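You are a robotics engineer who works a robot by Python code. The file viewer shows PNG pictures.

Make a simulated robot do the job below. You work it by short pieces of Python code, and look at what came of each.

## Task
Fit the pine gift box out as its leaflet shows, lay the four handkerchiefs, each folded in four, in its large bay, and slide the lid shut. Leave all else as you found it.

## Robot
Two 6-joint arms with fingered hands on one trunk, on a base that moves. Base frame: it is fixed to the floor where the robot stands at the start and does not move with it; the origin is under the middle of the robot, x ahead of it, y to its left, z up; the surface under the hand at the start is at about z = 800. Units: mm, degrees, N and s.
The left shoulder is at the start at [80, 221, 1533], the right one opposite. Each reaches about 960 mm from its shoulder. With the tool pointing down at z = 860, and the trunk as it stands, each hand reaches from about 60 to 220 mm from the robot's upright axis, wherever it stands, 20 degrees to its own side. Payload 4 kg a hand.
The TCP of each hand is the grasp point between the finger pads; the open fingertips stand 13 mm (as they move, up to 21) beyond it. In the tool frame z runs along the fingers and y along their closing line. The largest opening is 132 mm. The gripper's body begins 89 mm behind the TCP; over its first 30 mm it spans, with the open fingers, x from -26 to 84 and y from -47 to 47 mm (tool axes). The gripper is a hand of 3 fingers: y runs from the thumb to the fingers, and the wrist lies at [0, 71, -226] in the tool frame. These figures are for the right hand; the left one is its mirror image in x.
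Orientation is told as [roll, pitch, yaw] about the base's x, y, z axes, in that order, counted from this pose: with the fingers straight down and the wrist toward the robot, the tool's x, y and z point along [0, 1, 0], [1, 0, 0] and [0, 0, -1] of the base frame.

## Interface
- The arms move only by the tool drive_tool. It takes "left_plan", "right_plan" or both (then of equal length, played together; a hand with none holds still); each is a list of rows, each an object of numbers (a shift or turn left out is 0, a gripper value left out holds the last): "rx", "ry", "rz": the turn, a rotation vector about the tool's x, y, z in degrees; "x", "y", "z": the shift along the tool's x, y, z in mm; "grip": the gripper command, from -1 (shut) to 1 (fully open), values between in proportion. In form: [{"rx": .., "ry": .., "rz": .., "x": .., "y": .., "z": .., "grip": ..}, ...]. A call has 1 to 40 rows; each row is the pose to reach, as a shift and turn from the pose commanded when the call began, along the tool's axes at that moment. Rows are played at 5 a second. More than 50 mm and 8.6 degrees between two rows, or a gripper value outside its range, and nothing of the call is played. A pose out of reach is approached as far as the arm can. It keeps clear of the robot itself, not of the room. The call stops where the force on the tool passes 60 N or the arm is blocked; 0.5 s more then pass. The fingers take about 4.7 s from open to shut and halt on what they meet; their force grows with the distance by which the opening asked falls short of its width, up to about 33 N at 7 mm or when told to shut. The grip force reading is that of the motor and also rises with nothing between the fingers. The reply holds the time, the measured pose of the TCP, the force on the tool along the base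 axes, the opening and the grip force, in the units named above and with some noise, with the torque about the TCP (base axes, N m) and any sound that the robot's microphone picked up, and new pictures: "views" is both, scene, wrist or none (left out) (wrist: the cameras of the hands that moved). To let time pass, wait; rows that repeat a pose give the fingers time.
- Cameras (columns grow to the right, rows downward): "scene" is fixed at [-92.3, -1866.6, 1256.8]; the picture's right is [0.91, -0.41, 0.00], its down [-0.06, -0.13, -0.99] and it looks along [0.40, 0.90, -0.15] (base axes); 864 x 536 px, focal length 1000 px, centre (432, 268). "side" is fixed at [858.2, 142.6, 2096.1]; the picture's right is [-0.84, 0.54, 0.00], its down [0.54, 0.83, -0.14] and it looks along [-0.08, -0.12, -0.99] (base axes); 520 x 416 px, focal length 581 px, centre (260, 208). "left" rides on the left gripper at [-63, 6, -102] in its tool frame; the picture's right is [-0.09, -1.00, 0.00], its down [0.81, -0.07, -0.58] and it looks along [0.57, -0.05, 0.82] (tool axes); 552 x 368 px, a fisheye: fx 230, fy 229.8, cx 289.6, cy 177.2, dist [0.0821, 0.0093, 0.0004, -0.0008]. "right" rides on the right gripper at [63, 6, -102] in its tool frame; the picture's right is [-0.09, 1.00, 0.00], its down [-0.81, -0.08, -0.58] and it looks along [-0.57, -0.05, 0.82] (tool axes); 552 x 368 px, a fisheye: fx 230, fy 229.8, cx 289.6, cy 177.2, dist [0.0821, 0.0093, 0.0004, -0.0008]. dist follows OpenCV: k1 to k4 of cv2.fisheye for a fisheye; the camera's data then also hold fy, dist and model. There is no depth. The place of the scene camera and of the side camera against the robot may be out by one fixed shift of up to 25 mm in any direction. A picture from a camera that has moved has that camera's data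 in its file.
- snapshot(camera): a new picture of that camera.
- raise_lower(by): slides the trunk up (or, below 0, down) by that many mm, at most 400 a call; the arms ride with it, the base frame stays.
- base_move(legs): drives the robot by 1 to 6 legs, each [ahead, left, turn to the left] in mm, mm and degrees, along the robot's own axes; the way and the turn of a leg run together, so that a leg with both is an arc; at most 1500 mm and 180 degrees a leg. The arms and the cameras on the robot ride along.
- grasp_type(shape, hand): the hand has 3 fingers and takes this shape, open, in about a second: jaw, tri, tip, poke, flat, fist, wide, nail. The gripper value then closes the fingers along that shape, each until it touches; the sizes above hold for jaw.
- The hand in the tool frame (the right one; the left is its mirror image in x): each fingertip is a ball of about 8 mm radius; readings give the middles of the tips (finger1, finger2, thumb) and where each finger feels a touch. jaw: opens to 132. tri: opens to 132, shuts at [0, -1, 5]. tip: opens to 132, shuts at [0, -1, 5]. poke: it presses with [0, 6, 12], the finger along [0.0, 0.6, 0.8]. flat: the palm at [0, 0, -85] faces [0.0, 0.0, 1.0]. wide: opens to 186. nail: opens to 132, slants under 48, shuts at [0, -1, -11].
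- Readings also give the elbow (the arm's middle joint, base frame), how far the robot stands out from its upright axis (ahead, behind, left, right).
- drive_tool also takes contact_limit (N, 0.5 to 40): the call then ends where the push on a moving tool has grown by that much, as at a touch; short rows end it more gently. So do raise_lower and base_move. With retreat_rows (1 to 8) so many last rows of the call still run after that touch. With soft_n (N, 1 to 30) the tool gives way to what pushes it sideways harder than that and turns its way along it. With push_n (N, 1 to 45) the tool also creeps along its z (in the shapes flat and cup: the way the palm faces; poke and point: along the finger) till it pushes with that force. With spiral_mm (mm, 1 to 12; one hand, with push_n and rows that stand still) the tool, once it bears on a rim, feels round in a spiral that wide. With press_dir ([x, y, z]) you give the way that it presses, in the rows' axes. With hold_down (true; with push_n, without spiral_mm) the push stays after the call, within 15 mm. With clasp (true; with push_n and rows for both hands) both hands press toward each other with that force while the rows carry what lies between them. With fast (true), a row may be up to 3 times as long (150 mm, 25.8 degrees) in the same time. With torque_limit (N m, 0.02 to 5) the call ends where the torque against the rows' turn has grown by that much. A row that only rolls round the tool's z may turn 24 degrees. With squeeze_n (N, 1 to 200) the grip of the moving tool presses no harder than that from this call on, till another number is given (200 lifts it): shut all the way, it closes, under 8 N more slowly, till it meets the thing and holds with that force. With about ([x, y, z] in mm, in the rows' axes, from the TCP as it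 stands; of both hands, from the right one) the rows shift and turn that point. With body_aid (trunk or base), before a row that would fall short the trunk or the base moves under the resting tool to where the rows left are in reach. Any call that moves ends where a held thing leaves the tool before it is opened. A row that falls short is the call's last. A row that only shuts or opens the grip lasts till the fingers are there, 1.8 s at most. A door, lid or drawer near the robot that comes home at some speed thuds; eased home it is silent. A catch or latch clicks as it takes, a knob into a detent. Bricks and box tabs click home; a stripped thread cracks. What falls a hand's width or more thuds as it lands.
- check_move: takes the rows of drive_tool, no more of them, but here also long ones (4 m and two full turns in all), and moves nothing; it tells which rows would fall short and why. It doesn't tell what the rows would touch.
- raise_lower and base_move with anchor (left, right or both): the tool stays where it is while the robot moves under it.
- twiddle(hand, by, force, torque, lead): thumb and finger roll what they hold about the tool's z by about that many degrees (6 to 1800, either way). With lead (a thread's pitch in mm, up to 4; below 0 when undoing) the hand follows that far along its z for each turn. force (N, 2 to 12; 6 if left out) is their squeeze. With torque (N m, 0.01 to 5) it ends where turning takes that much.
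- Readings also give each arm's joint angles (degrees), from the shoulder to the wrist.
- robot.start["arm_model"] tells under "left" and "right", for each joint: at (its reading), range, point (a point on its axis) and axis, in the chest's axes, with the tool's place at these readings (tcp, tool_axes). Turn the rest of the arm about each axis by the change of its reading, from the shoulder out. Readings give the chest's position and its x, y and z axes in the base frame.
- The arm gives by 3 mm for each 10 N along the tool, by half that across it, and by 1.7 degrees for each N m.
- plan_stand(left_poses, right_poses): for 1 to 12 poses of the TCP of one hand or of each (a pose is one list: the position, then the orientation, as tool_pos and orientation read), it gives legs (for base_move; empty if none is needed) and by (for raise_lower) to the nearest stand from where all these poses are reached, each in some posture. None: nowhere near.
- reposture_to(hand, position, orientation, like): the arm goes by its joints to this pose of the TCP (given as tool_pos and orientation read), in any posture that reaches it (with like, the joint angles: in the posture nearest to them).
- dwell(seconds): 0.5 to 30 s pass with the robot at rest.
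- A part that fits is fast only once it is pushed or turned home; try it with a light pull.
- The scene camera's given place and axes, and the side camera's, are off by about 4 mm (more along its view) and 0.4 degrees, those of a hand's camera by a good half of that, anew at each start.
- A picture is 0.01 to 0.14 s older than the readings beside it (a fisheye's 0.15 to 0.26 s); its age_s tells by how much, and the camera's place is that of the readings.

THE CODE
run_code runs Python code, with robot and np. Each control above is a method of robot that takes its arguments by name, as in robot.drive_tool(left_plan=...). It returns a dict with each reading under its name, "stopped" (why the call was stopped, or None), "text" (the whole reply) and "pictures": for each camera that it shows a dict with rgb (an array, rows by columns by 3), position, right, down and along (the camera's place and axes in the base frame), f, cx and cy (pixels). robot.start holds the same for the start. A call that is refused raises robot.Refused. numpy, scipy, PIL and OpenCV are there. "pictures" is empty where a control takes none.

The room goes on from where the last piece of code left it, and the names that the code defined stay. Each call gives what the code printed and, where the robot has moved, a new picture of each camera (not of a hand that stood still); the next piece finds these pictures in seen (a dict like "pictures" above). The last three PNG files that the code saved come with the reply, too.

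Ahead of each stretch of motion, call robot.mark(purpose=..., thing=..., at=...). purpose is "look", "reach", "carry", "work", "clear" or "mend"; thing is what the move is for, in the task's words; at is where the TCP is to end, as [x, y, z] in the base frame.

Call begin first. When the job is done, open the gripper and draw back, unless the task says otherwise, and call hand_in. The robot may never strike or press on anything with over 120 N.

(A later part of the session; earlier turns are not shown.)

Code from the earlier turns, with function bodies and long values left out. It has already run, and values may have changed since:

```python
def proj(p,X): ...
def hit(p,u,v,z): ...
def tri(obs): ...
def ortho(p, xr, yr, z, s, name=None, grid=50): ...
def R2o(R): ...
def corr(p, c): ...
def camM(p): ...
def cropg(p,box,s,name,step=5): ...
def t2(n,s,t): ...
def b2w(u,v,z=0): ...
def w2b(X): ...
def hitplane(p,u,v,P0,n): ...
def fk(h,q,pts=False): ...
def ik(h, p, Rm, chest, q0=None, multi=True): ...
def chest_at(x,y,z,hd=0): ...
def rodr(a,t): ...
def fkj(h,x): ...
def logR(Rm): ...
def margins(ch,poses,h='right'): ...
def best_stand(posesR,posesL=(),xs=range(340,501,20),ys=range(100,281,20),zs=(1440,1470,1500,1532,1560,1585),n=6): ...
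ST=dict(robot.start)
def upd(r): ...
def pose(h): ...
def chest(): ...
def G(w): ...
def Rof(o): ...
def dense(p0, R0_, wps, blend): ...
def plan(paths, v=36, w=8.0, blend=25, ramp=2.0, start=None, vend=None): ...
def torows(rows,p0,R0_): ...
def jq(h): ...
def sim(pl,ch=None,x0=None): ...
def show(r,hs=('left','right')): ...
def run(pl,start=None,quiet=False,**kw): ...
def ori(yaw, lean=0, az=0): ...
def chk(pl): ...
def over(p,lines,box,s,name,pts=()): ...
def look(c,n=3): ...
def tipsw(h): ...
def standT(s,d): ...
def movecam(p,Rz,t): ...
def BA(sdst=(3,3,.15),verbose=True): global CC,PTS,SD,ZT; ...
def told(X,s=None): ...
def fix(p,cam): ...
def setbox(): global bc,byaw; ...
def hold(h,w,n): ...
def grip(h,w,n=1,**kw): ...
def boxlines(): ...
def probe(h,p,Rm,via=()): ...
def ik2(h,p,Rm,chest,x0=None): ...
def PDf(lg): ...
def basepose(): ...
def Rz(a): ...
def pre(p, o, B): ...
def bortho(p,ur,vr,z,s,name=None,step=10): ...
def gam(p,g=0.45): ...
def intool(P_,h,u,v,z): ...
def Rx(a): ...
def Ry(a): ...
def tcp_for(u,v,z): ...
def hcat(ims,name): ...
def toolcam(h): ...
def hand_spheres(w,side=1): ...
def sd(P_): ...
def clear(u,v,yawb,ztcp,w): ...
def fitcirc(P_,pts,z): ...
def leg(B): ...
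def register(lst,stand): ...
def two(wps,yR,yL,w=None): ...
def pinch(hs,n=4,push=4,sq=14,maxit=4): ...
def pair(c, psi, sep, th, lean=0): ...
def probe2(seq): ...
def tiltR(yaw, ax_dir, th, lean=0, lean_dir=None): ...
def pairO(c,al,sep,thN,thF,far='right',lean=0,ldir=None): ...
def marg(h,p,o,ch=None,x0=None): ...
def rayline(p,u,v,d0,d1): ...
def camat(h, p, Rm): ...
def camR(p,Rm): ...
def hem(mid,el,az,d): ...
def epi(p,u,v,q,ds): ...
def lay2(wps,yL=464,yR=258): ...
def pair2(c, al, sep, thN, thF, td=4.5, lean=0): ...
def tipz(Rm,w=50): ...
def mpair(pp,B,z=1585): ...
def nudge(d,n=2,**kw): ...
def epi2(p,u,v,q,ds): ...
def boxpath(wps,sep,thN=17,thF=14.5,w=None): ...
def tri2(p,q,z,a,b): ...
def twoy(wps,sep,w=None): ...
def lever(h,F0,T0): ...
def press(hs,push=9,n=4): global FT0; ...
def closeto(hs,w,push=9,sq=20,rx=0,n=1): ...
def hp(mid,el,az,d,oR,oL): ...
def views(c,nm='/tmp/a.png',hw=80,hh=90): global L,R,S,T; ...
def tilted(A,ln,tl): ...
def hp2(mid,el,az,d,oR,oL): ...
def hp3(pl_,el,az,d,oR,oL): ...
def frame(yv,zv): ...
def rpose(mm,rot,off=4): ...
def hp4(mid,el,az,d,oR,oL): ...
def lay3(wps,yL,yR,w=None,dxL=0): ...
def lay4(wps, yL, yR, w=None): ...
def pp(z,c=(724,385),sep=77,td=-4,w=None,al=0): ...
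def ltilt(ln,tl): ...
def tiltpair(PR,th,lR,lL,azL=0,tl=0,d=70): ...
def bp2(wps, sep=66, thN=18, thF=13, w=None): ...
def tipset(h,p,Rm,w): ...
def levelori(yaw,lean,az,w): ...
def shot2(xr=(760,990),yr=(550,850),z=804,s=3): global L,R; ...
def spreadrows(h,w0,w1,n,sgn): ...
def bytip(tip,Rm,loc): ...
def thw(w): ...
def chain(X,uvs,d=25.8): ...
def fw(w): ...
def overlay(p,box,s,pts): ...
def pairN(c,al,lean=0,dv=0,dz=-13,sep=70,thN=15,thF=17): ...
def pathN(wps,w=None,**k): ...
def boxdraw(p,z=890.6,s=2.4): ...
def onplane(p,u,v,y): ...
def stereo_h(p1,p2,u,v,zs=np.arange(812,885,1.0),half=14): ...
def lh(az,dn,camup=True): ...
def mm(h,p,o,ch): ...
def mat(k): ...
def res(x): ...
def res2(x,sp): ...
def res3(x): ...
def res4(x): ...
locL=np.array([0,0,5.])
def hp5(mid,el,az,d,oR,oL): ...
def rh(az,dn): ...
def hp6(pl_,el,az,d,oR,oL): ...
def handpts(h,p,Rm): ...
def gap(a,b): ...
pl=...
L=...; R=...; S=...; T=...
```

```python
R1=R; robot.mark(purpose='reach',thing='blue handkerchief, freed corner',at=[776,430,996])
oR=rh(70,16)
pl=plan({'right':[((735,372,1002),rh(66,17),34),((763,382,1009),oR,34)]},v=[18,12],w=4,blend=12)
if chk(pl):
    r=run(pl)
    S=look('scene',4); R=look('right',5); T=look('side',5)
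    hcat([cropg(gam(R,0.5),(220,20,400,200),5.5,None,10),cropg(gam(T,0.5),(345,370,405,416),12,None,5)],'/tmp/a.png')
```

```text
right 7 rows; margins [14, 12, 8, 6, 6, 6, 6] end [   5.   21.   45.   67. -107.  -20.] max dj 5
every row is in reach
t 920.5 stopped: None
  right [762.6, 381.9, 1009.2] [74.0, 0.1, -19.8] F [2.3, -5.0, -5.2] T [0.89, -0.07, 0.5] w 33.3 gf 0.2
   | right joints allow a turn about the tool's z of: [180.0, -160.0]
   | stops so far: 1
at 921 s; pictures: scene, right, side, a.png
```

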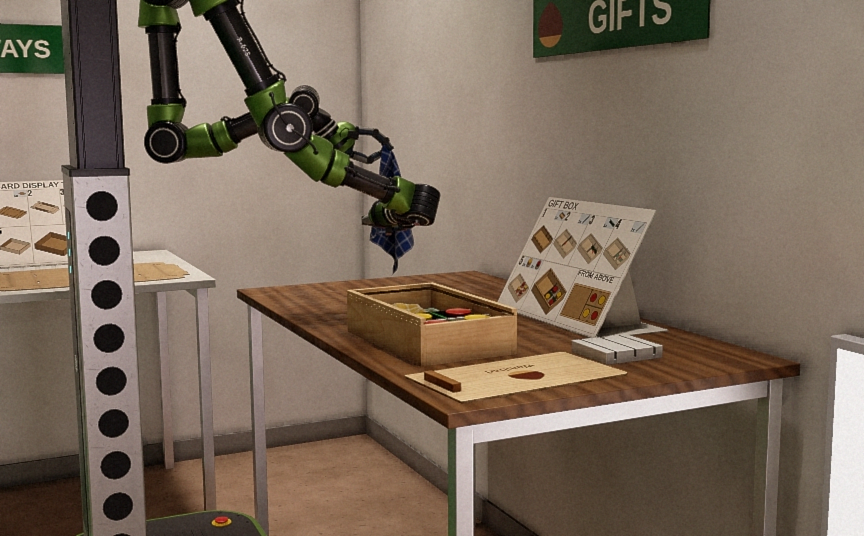

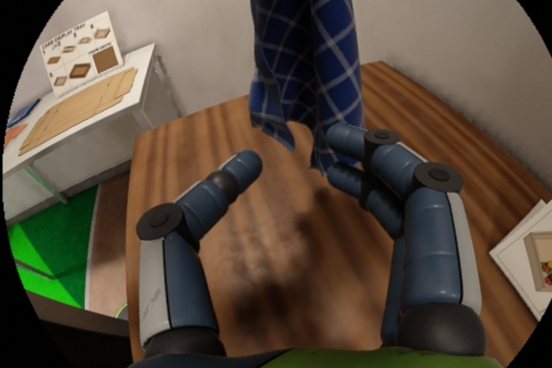

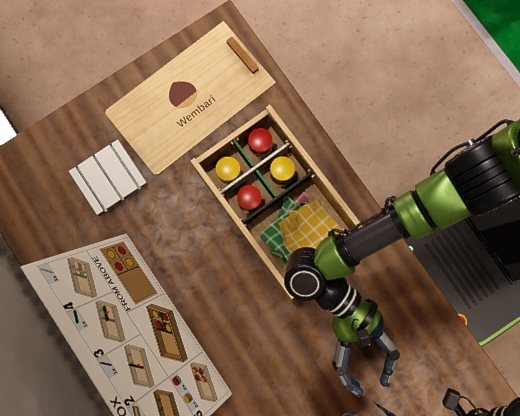

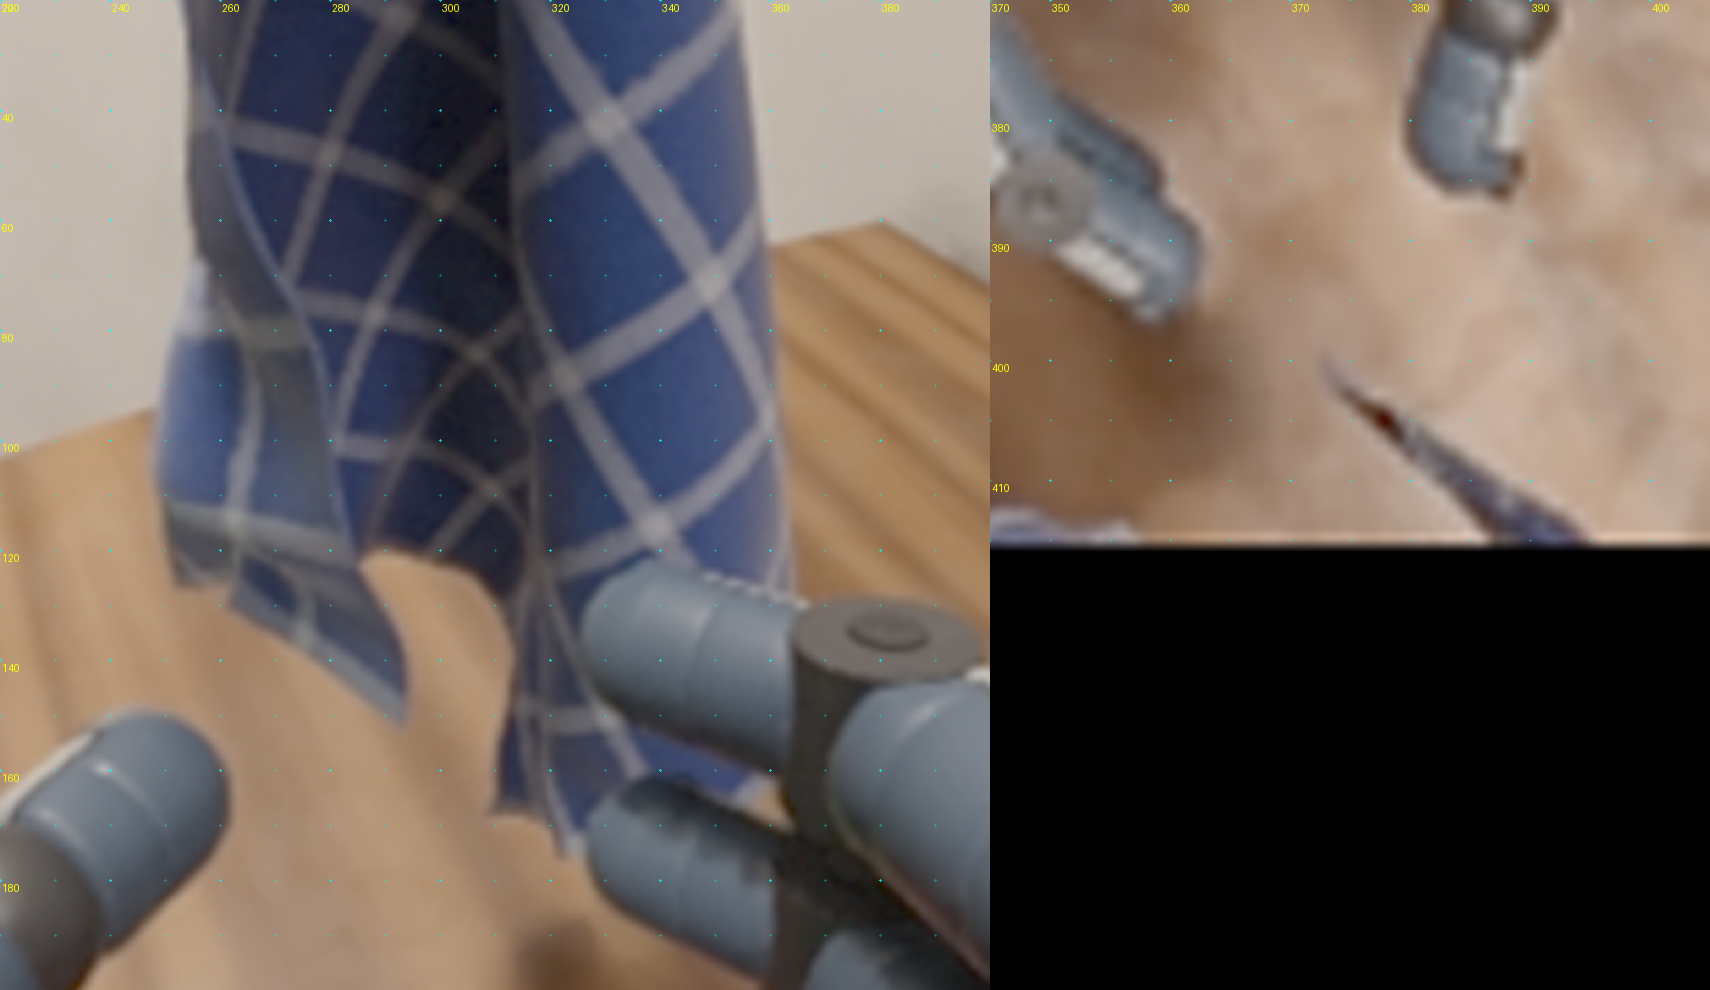

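```python
pR,RR=pose('right'); Y={}
for k,a,b in (('B',(366,88),(294,152)),('b1',(336,81),(275,136)),('c0',(361,54),(284,120)),('c1',(330,57),(263,114)),('d0',(354,14),(276,80))):
    Y[k],e=tri([(R1,*a),(R,*b)]); print(k,np.round(Y[k],1),np.round(RR.T@(Y[k]-pR),1),e[1],np.round(proj(T,Y[k]),1))
Bx,e=tri([(R,294,152),(T,373,400)]); print(Bx,e,RR.T@(Bx-pR))
c0,e=tri([(R,284,120),(T,380,406)]); print(c0,e,RR.T@(c0-pR))
print([np.round(proj(T,t),1) for t in tipsw('right')])
```

```text
B [770.8 407.6 990.9] [-10.1  -0.9  31. ] [0.4 1. ] [372.7 394.7]
b1 [765.6 432.6 987. ] [ -7.9 -14.3  53. ] [0.6 1.4] [382.4 404.6]
c0 [ 768.6  413.4 1014.3] [13.6 -5.1 29. ] [0.4 0.9] [378.1 399. ]
c1 [ 760.5  434.3 1007.6] [ 11.8 -19.7  47.2] [0.7 1.7] [387.6 405.9]
d0 [ 769.4  422.2 1037.3] [38.1 -7.3 30.9] [0.1 0.2] [383.2 406. ]
[774.61 418.44 980.3 ] [array([0.7, 0.1]), array([ 0.3, -0. ])] [-17.19  -1.03  44.93]
[ 772.16  427.74 1004.04] [array([-0.4, -0. ]), array([-0.1,  0. ])] [ 7.81 -6.53 46.  ]
[array([359. , 390.2]), array([356.1, 384.5]), array([384.6, 380.5])]
at 921 s; pictures: none, as the robot has not moved
```

```python
R2=R; oR=rh(77,16); tip=np.array([770,433.5,992.5]); tcp=bytip(tip,oR,(0,0,4.5)); print(tcp)
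pl=plan({'right':[(tcp,oR,34)]},v=12,w=3)
if chk(pl):
    r=run(pl)
    R=look('right',5); T=look('side',5)
    hcat([cropg(gam(R,0.5),(200,50,380,230),5.5,None,10),cropg(gam(T,0.5),(345,370,405,416),12,None,5)],'/tmp/a.png')
```

```text
[769.03 429.29 993.74]
right 7 rows; margins [5, 6, 7, 8, 9, -99, -99] end [  -1.   39.    8.   62. -100.  -38.] max dj 11
every row is in reach
t 922.9 stopped: None
  right [769.8, 429.4, 992.2] [73.9, 0.1, -13.2] F [4.0, -4.0, -5.2] T [0.89, 0.09, 0.7] w 33.3 gf 0.0
   | right joints allow a turn about the tool's z of: [0.0, -160.0]
   | stops so far: 1
at 923 s; pictures: scene, right, side, a.png
```

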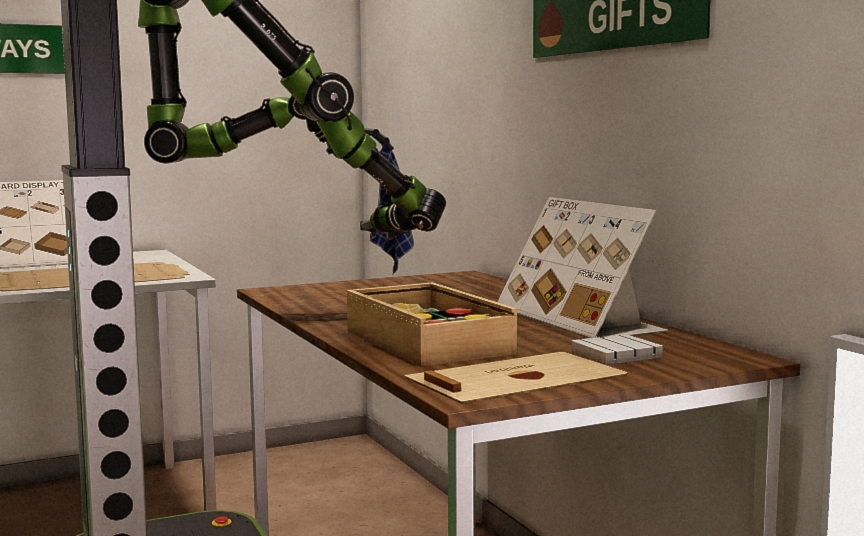

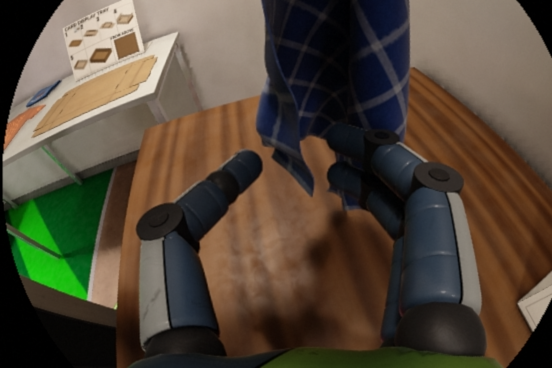

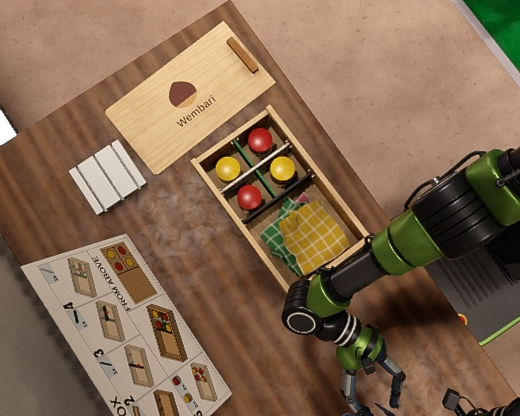

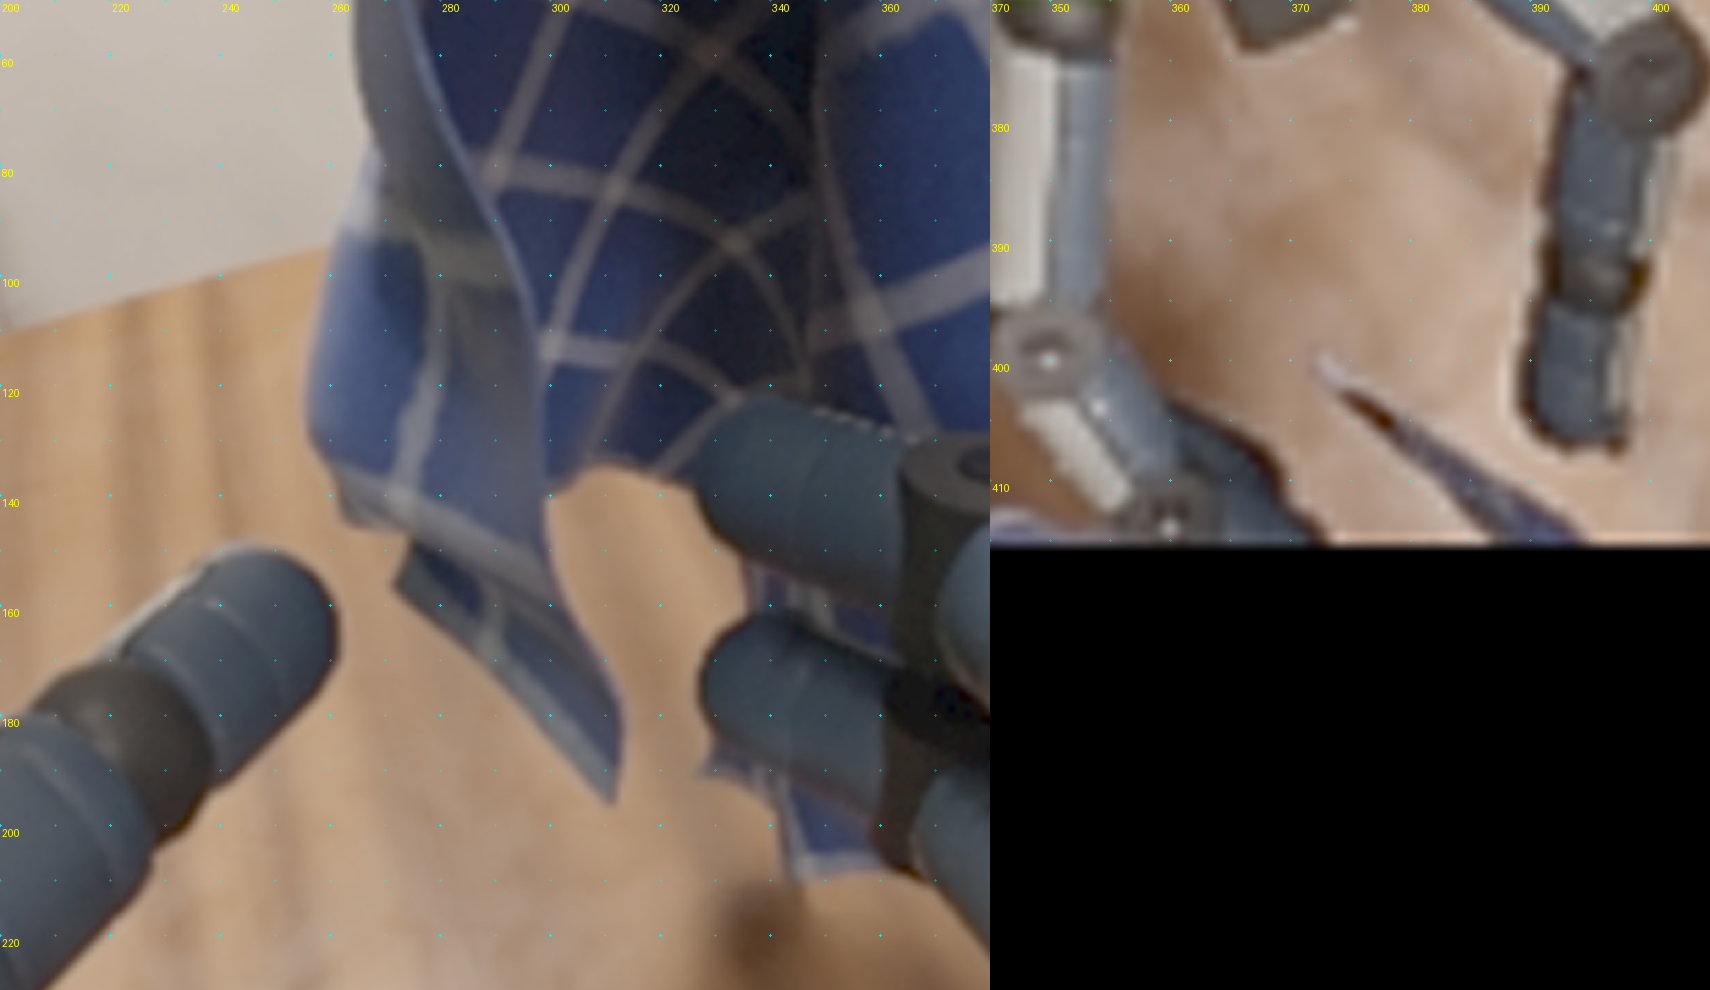

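```python
pR,RR=pose('right')
for k,a,b in (('B',(294,152),(311,196)),('b1',(275,136),(289,166)),('c0',(284,120),(300,153)),('c1',(263,114),(273,140)),('d0',(276,80),(294,98))):
    Yk,e=tri([(R2,*a),(R,*b)]); print(k,np.round(Yk,1),np.round(RR.T@(Yk-pR),1),e[1])
Bx,e=tri([(R,311,196),(T,372.5,400)]); print(Bx,e,RR.T@(Bx-pR)); print(ST['right_fingertips'])
d=RR.T@(Bx-pR)
if -16<d[2]<-4 and -22<d[0]<-8:
    robot.mark(purpose='work',thing='blue handkerchief, freed corner',at=[float(v) for v in pR])
    r=upd(robot.drive_tool(right_plan=[{'grip':-1}]*2,squeeze_n=22)); show(r,['right'])
    if ST['right_finger_force']<8: r=upd(robot.dwell(seconds=0.6))
    print(ST['right_fingertips'],ST['right_finger_force'])
    R=look('right',4); cropg(gam(R,0.5),(200,50,380,230),5.5,'/tmp/a.png',10)
```

```text
B [772.2 411.5 987.8] [ -8.9   6.4 -15. ] [-0.7 -0. ]
b1 [767.2 438.1 983.4] [-6.3 -4.5 10. ] [-1.1 -0.2]
c0 [ 770.8  421.2 1008.9] [ 13.9   2.8 -12.1] [-0.4 -0.1]
c1 [ 760.9  435.2 1008.1] [ 16.3 -10.   -0.9] [-1.1 -0.4]
d0 [ 769.9  421.5 1037.5] [ 41.3   1.8 -19.9] [-1.8 -0.5]
[775.21 419.17 975.19] [array([0.7, 0.2]), array([0.2, 0. ])] [-18.75   7.63  -3.67]
[[12.1, 25.1, 4.8], [-12.5, 24.9, 5.1], [0.4, -25.9, 4.3]]
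at 923 s; pictures: none, as the robot has not moved
```

```python
robot.mark(purpose='work',thing='blue handkerchief, freed corner',at=[float(v) for v in pR+RR@[4,0,-3]])
r=upd(robot.drive_tool(right_plan=[{'x':2,'z':-1.5,'grip':-1}]+[{'x':4,'z':-3,'grip':-1}]*5,squeeze_n=22)); show(r,['right'])
if ST['right_finger_force']<8: r=upd(robot.dwell(seconds=0.6))
print(ST['right_fingertips'],ST['right_finger_force'])
R=look('right',4); cropg(gam(R,0.5),(200,50,380,230),5.5,'/tmp/a.png',10)
```

```text
t 925.9 stopped: None
  right [768.9, 427.8, 998.4] [73.8, 0.0, -13.2] F [3.7, -3.7, -5.1] T [0.85, 0.09, 0.63] w 0.0 gf 21.9
   | left_mean force: [1.56, -4.36, 0.88]
   | right_mean force: [3.81, -3.64, -4.29]
   | right joints allow a turn about the tool's z of: [0.0, -160.0]
   | stops so far: 1
[[12.1, 6.6, 7.0], [-11.7, 4.3, 5.1], [0.2, -4.2, 4.6]] 21.9
at 926 s; pictures: scene, right, side, a.png
```

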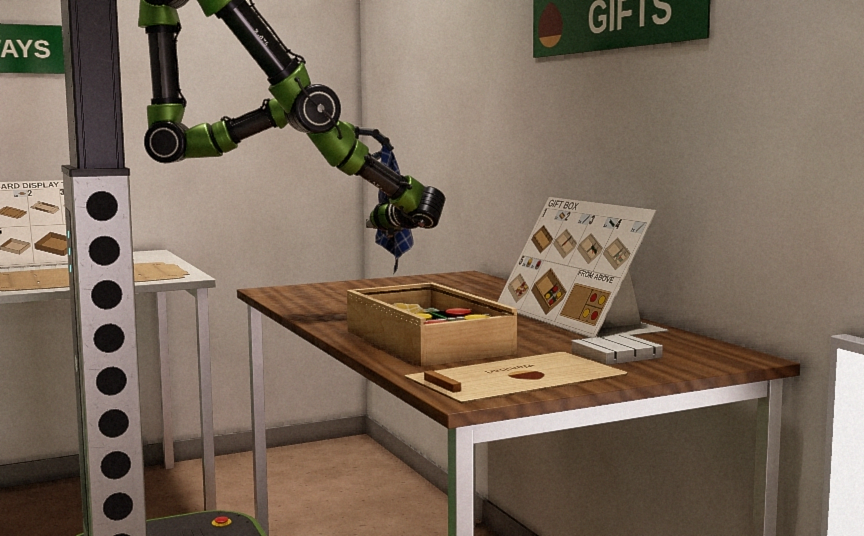

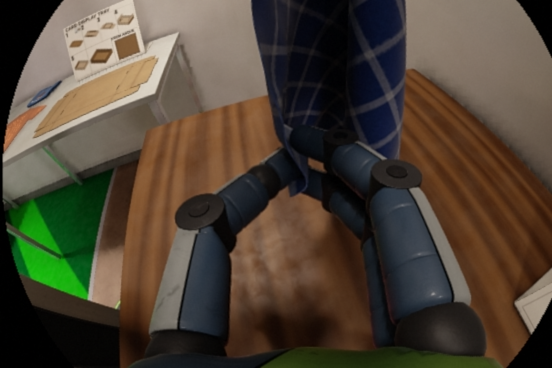

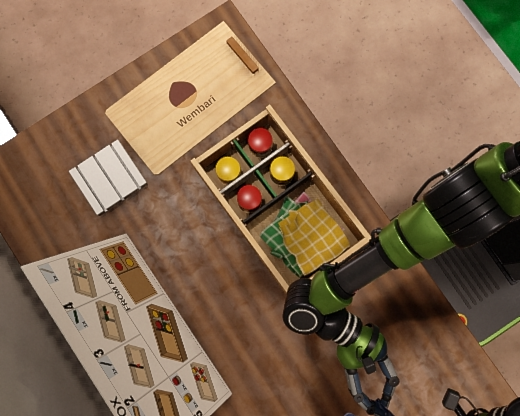

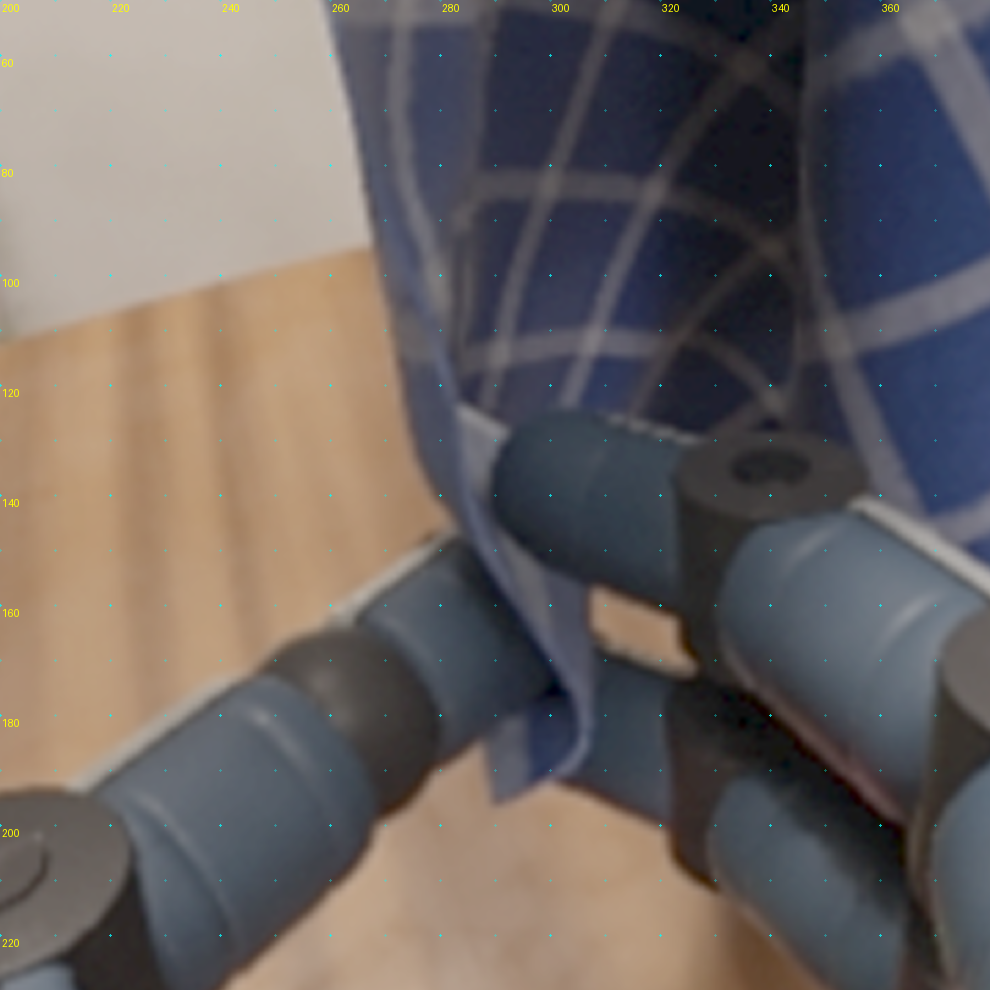

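```python
locR=np.array([0,0,5.])
pR,oR=pose('right'); pL,oL=pose('left'); a=pR+oR@locR; b=pL+oL@locL; print(a,b,np.linalg.norm(a-b))
W=[hp5((765,440,1088),47,72,197,ori(-14,60,60),ori(10,66,0)),
   hp5((738,418,1088),22,84,198,ori(-16,50,32),ori(15,55,-2)),
   hp5((712,402,1088),0,90,198,ori(-18,46,4),ori(18,46,-4))]
pl=plan({'right':[w[0] for w in W],'left':[w[1] for w in W]},v=16,w=4.5)
print(len(pl['left']),[int(np.linalg.norm(a[0]+a[1]@locL-b[0]-b[1]@locR)) for a,b in zip(pl['left'],pl['right'])])
print([gap(a,b) for a,b in zip(pl['left'],pl['right'])])
if chk(pl):
    robot.mark(purpose='work',thing='blue handkerchief',at=[float(v) for v in W[-1][0][0]])
    r=run(pl); r=upd(robot.dwell(seconds=1.5)); print(ST['left_fingertips'],ST['right_fingertips'])
    views([712,402,980],hh=90)
```

```text
[770.   432.47 997.01] [ 807.79  490.09 1182.86] 198.2200777303404
18 [197, 195, 193, 193, 193, 193, 192, 192, 192, 192, 193, 194, 194, 194, 194, 195, 197, 198]
[106, 103, 99, 97, 95, 93, 90, 87, 83, 80, 77, 73, 66, 59, 52, 45, 41, 40]
right 18 rows; margins [9, 8, 8, 8, 9, 10, 11, 12, 13, 14, 15, 16, 16, 16, 15, 14, 13, 13] end [ -14.   -9.  120.   12. -100.   30.] max dj 14
left 18 rows; margins [26, 26, 26, 26, 25, 25, 24, 23, 21, 20, 19, 18, 17, 16, 15, 14, 14, 14] end [-18.  -9. 119.  12. -99.  33.] max dj 2
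every row is in reach
t 930.4 stopped: None
  right [708.1, 302.6, 1091.7] [21.7, -41.9, -26.5] F [-2.6, -3.6, -2.6] T [0.38, -0.57, 0.26] w 0.0 gf 21.8
  left [708.2, 500.9, 1092.1] [-21.1, -41.7, 26.5] F [1.6, -2.4, -0.3] T [0.38, 0.17, 0.15] w 0.0 gf 22.3
   | left joints allow a turn about the tool's z of: [210.0, -120.0]
   | right joints allow a turn about the tool's z of: [120.0, -210.0]
   | stops so far: 1
[[-11.7, 3.5, 5.9], [11.8, 4.7, 4.2], [0.5, -2.0, 3.9]] [[12.1, 6.6, 7.0], [-12.0, 3.4, 4.5], [0.0, -2.8, 4.1]]
at 932 s; pictures: scene, right, left, side, a.png, b.png
```

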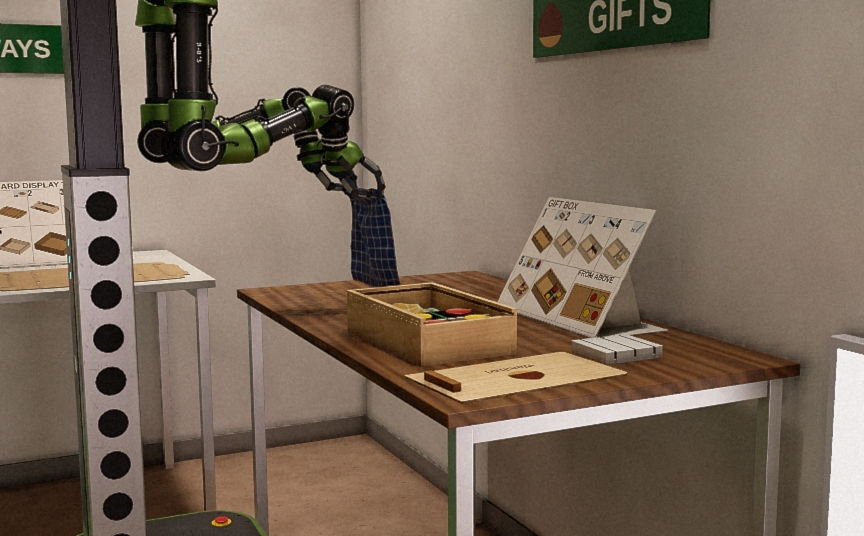

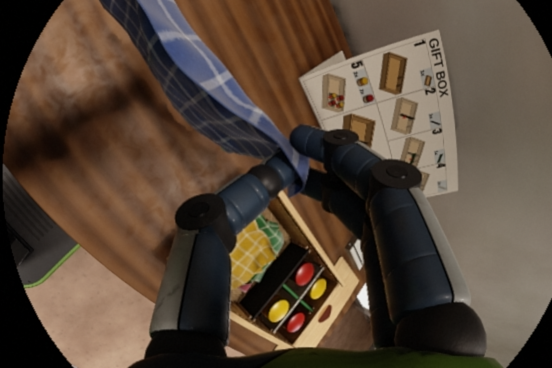

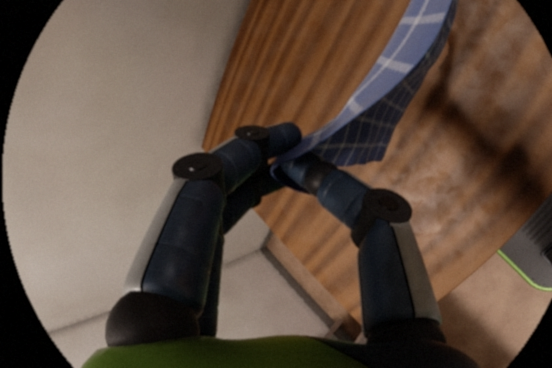

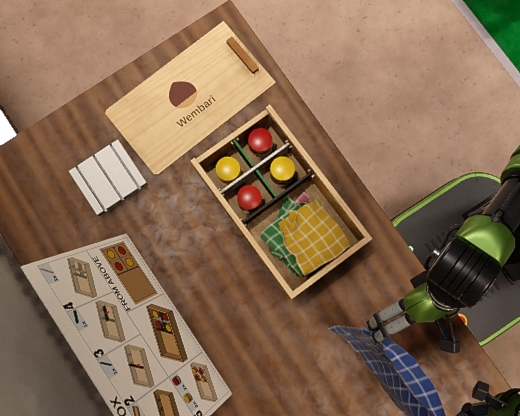

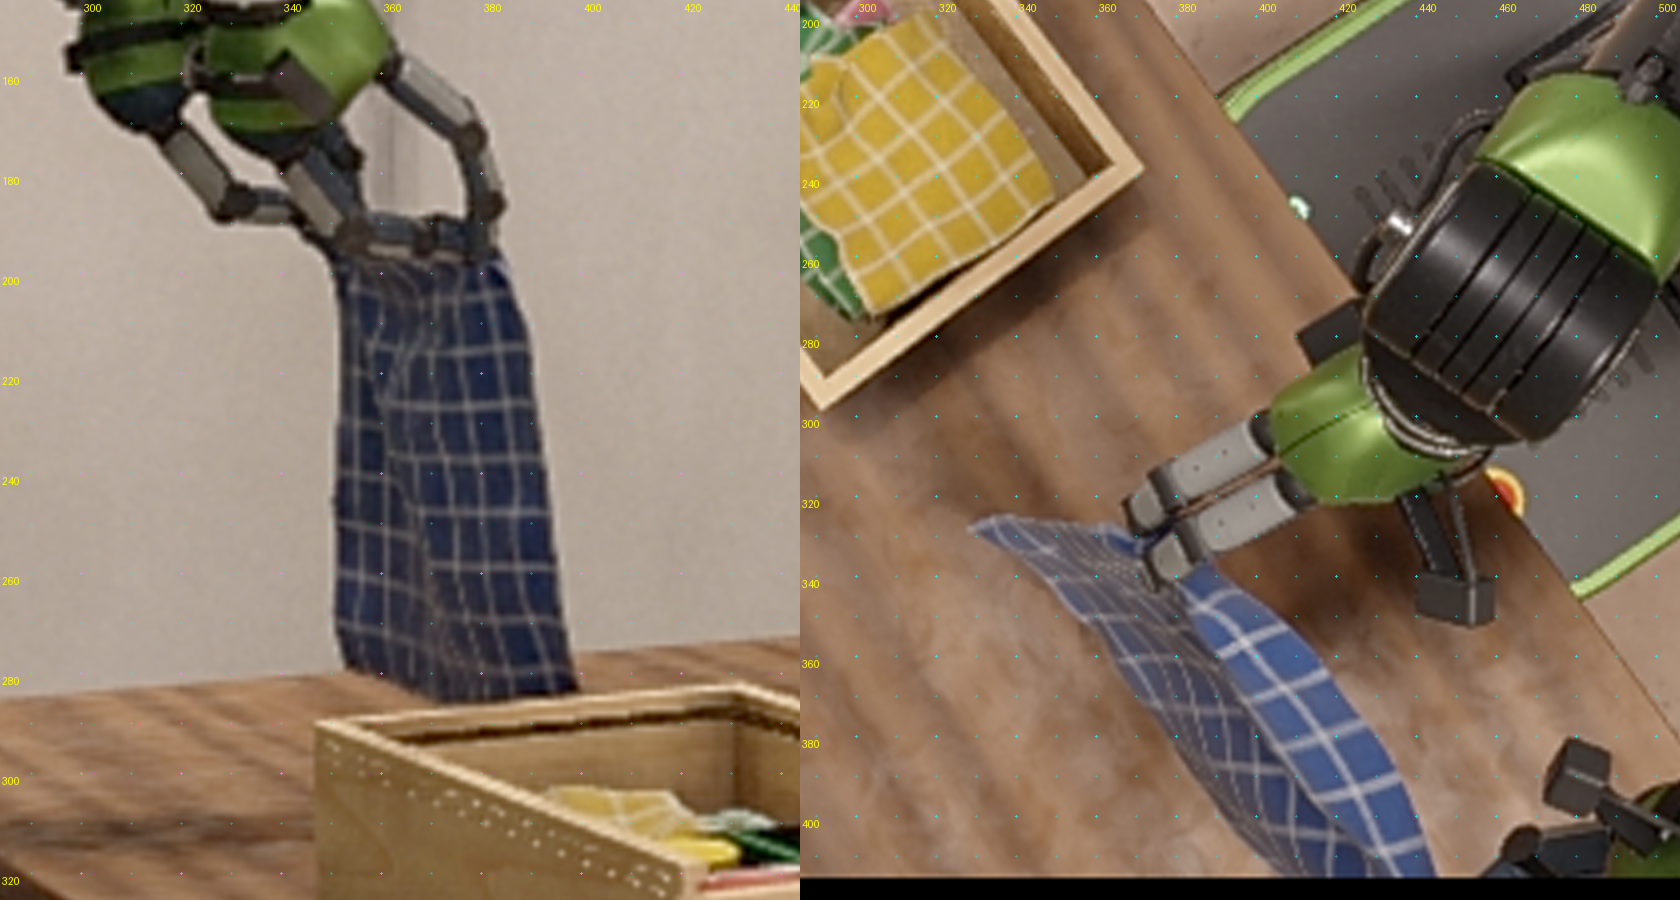

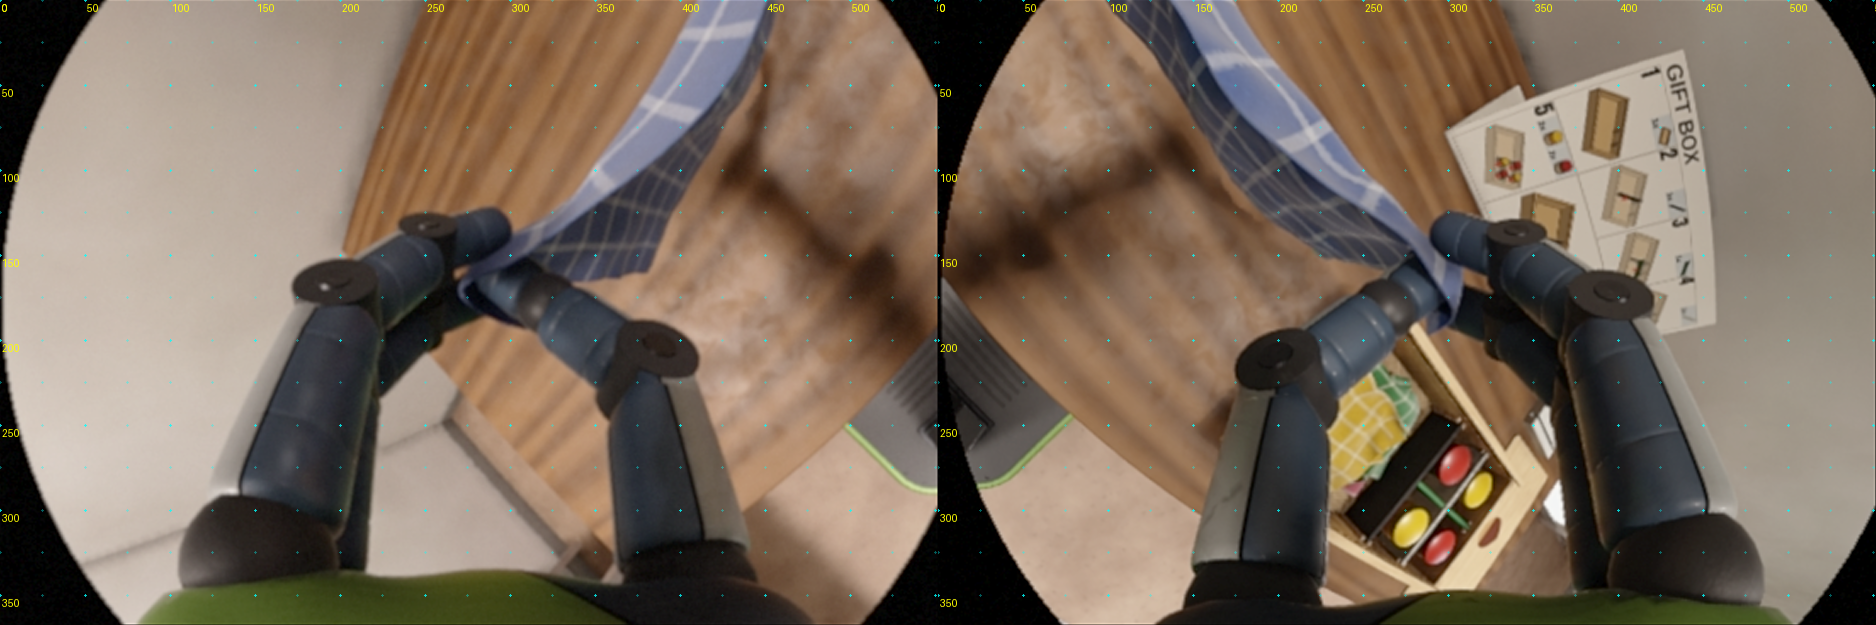

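```python
print('Q',tri([(L,381,160),(S,353,279.5)]))
for z in (845,855,865): q=hit(T,328,326,z); print('W',q,proj(S,q),proj(R,q))
hcat([cropg(gam(T,0.55),(320,310,450,416),8,None,10),cropg(gam(S,0.5),(340,180,410,290),7.7,None,5)],'/tmp/a.png')
hcat([cropg(gam(L,0.5),(250,0,470,210),4,None,10),cropg(gam(R,0.5),(100,0,320,210),4,None,10)],'/tmp/b.png')
```

```text
Q (array([723.71, 528.04, 852.22]), [array([-1.2, -1.6]), array([-1.1,  0.2])])
W [760.41 275.42 845.  ] [402.62 297.04] [218.39 145.54]
W [761.08 274.35 855.  ] [403.01 292.89] [221.64 145.92]
W [761.75 273.28 865.  ] [403.41 288.73] [225.04 146.32]
at 932 s; pictures: a.png, b.png
```

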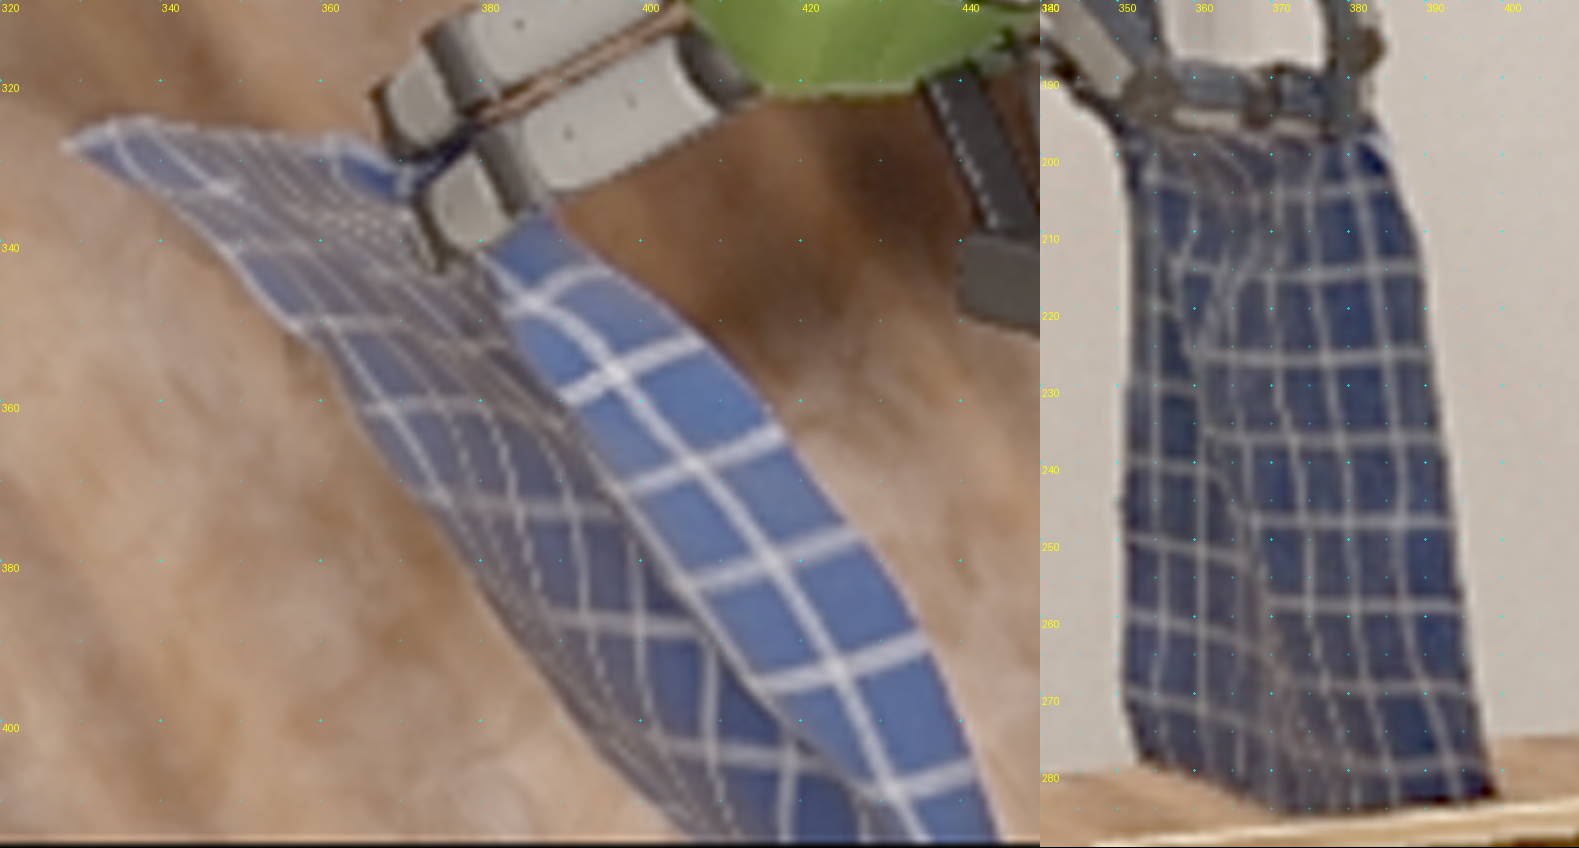

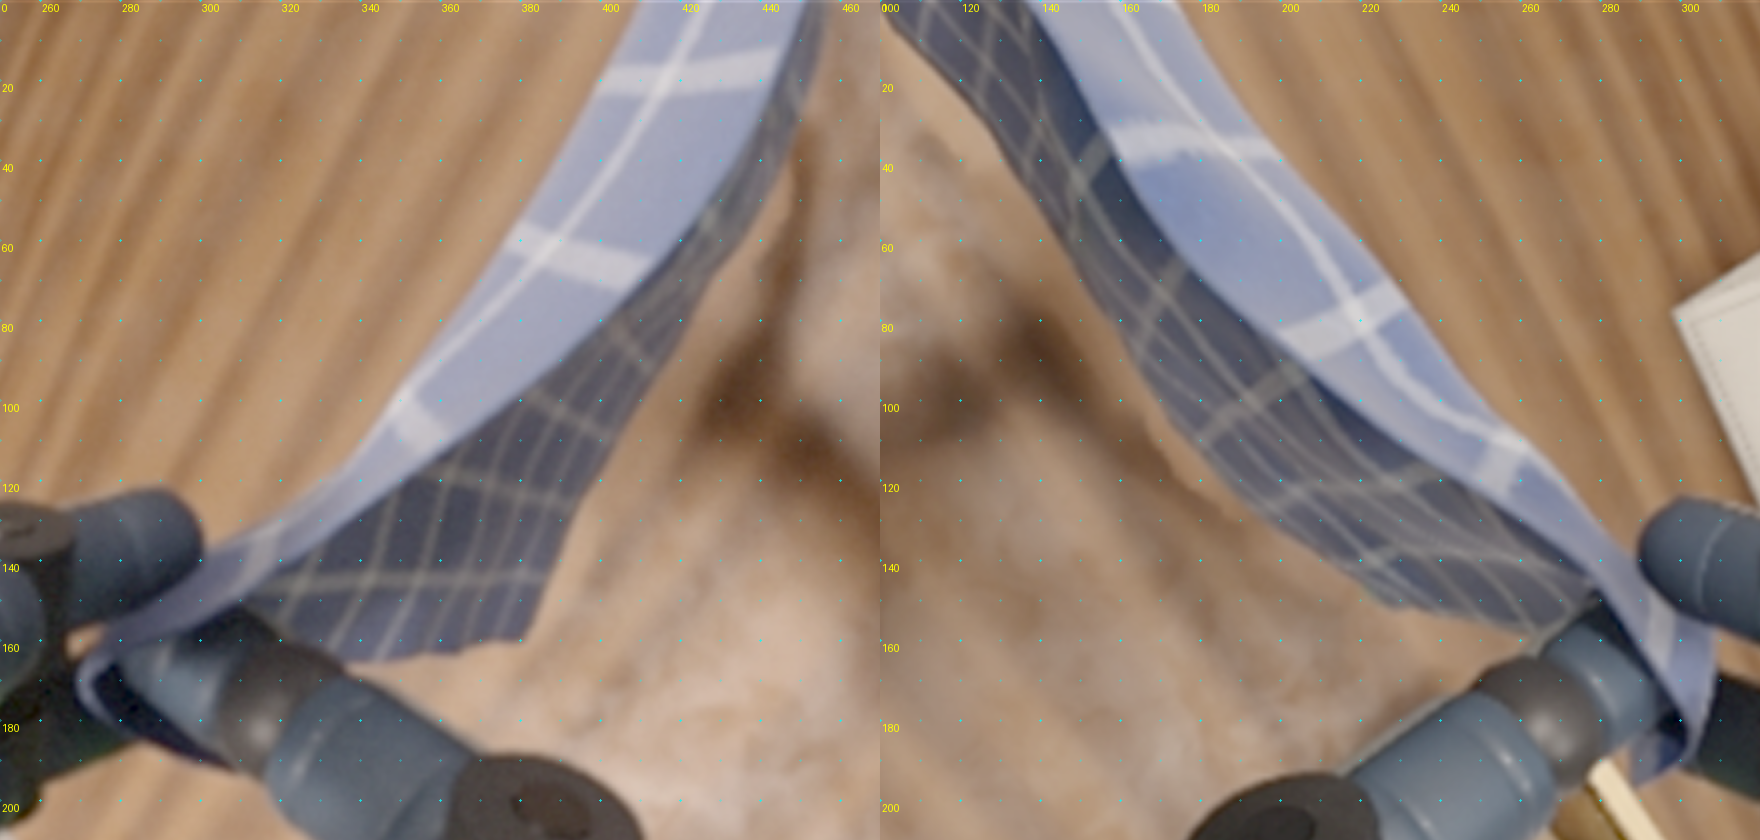

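```python
def lay5(wps,yc=400,d=212,w=None,dzR=-3,dxR=0,yaw=16):
    out={'right':[],'left':[]}
    for x,z,ln in wps:
        oR=ori(-yaw,ln,2); oL=ori(yaw,ln,-2)
        out['right'].append((np.array([x+dxR,yc-d/2,z+dzR])-oR@locR,oR,w)); out['left'].append((np.array([x,yc+d/2,z])-oL@locL,oL,w))
    return out
pl=plan(lay5([(672,1052,45),(672,1033,42),(705,1022,40),(745,1005,38),(800,957,35),(850,915,32),(893,901,30)]),v=[14,9,10,12,15,15,12],w=4,blend=12)
print(len(pl['left']),[gap(a,b) for a,b in zip(pl['left'],pl['right'])][::4])
if chk(pl):
    robot.mark(purpose='work',thing='blue handkerchief, first fold',at=[891,294,902])
    r=run(pl); r=upd(robot.dwell(seconds=0.5)); print(ST['left_fingertips'],ST['right_fingertips'])
    T=look('side',6); L=look('left',3); R=look('right',3)
    ortho(gam(T,0.7),(660,930),(230,570),803,3,'/tmp/a.png',20)
    hcat([ortho(gam(L,0.7),(660,930),(230,570),803,2.6,None,20),ortho(gam(R,0.7),(660,930),(230,570),803,2.6,None,20)],'/tmp/b.png')
```

```text
28 [40, 46, 46, 45, 45, 45, 45]
right 28 rows; margins [14, 14, 16, 17, 16, 16, 17, 16, 16, 16, 15, 15, 15, 16, 17, 18, 19, 20, 22, 23, 25, 27, 29, 31, 33, 35, 28, 25] end [ -8.  36.  29.  13. -74.  17.] max dj 7
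left 28 rows; margins [14, 14, 16, 17, 17, 18, 17, 17, 16, 16, 16, 16, 16, 16, 17, 18, 19, 21, 22, 23, 25, 27, 29, 31, 33, 35, 27, 24] end [-11.  37.  28.  13. -73.  19.] max dj 7
every row is in reach
t 939.0 stopped: None
  right [891.2, 293.5, 902.4] [10.1, -28.4, -18.4] F [-1.9, -2.1, -1.0] T [0.32, -0.36, 0.09] w 0.0 gf 21.7
  left [891.1, 504.6, 905.7] [-10.0, -28.3, 18.3] F [1.0, -2.1, -0.4] T [0.27, 0.11, 0.06] w 0.0 gf 22.3
   | left joints allow a turn about the tool's z of: [210.0, -140.0]
   | right joints allow a turn about the tool's z of: [140.0, -200.0]
   | stops so far: 1
[[-11.7, 3.5, 5.9], [11.8, 4.7, 4.2], [0.5, -2.0, 3.9]] [[12.1, 6.6, 7.0], [-12.0, 3.4, 4.5], [0.0, -2.8, 4.1]]
at 940 s; pictures: scene, right, left, side, a.png, b.png
```

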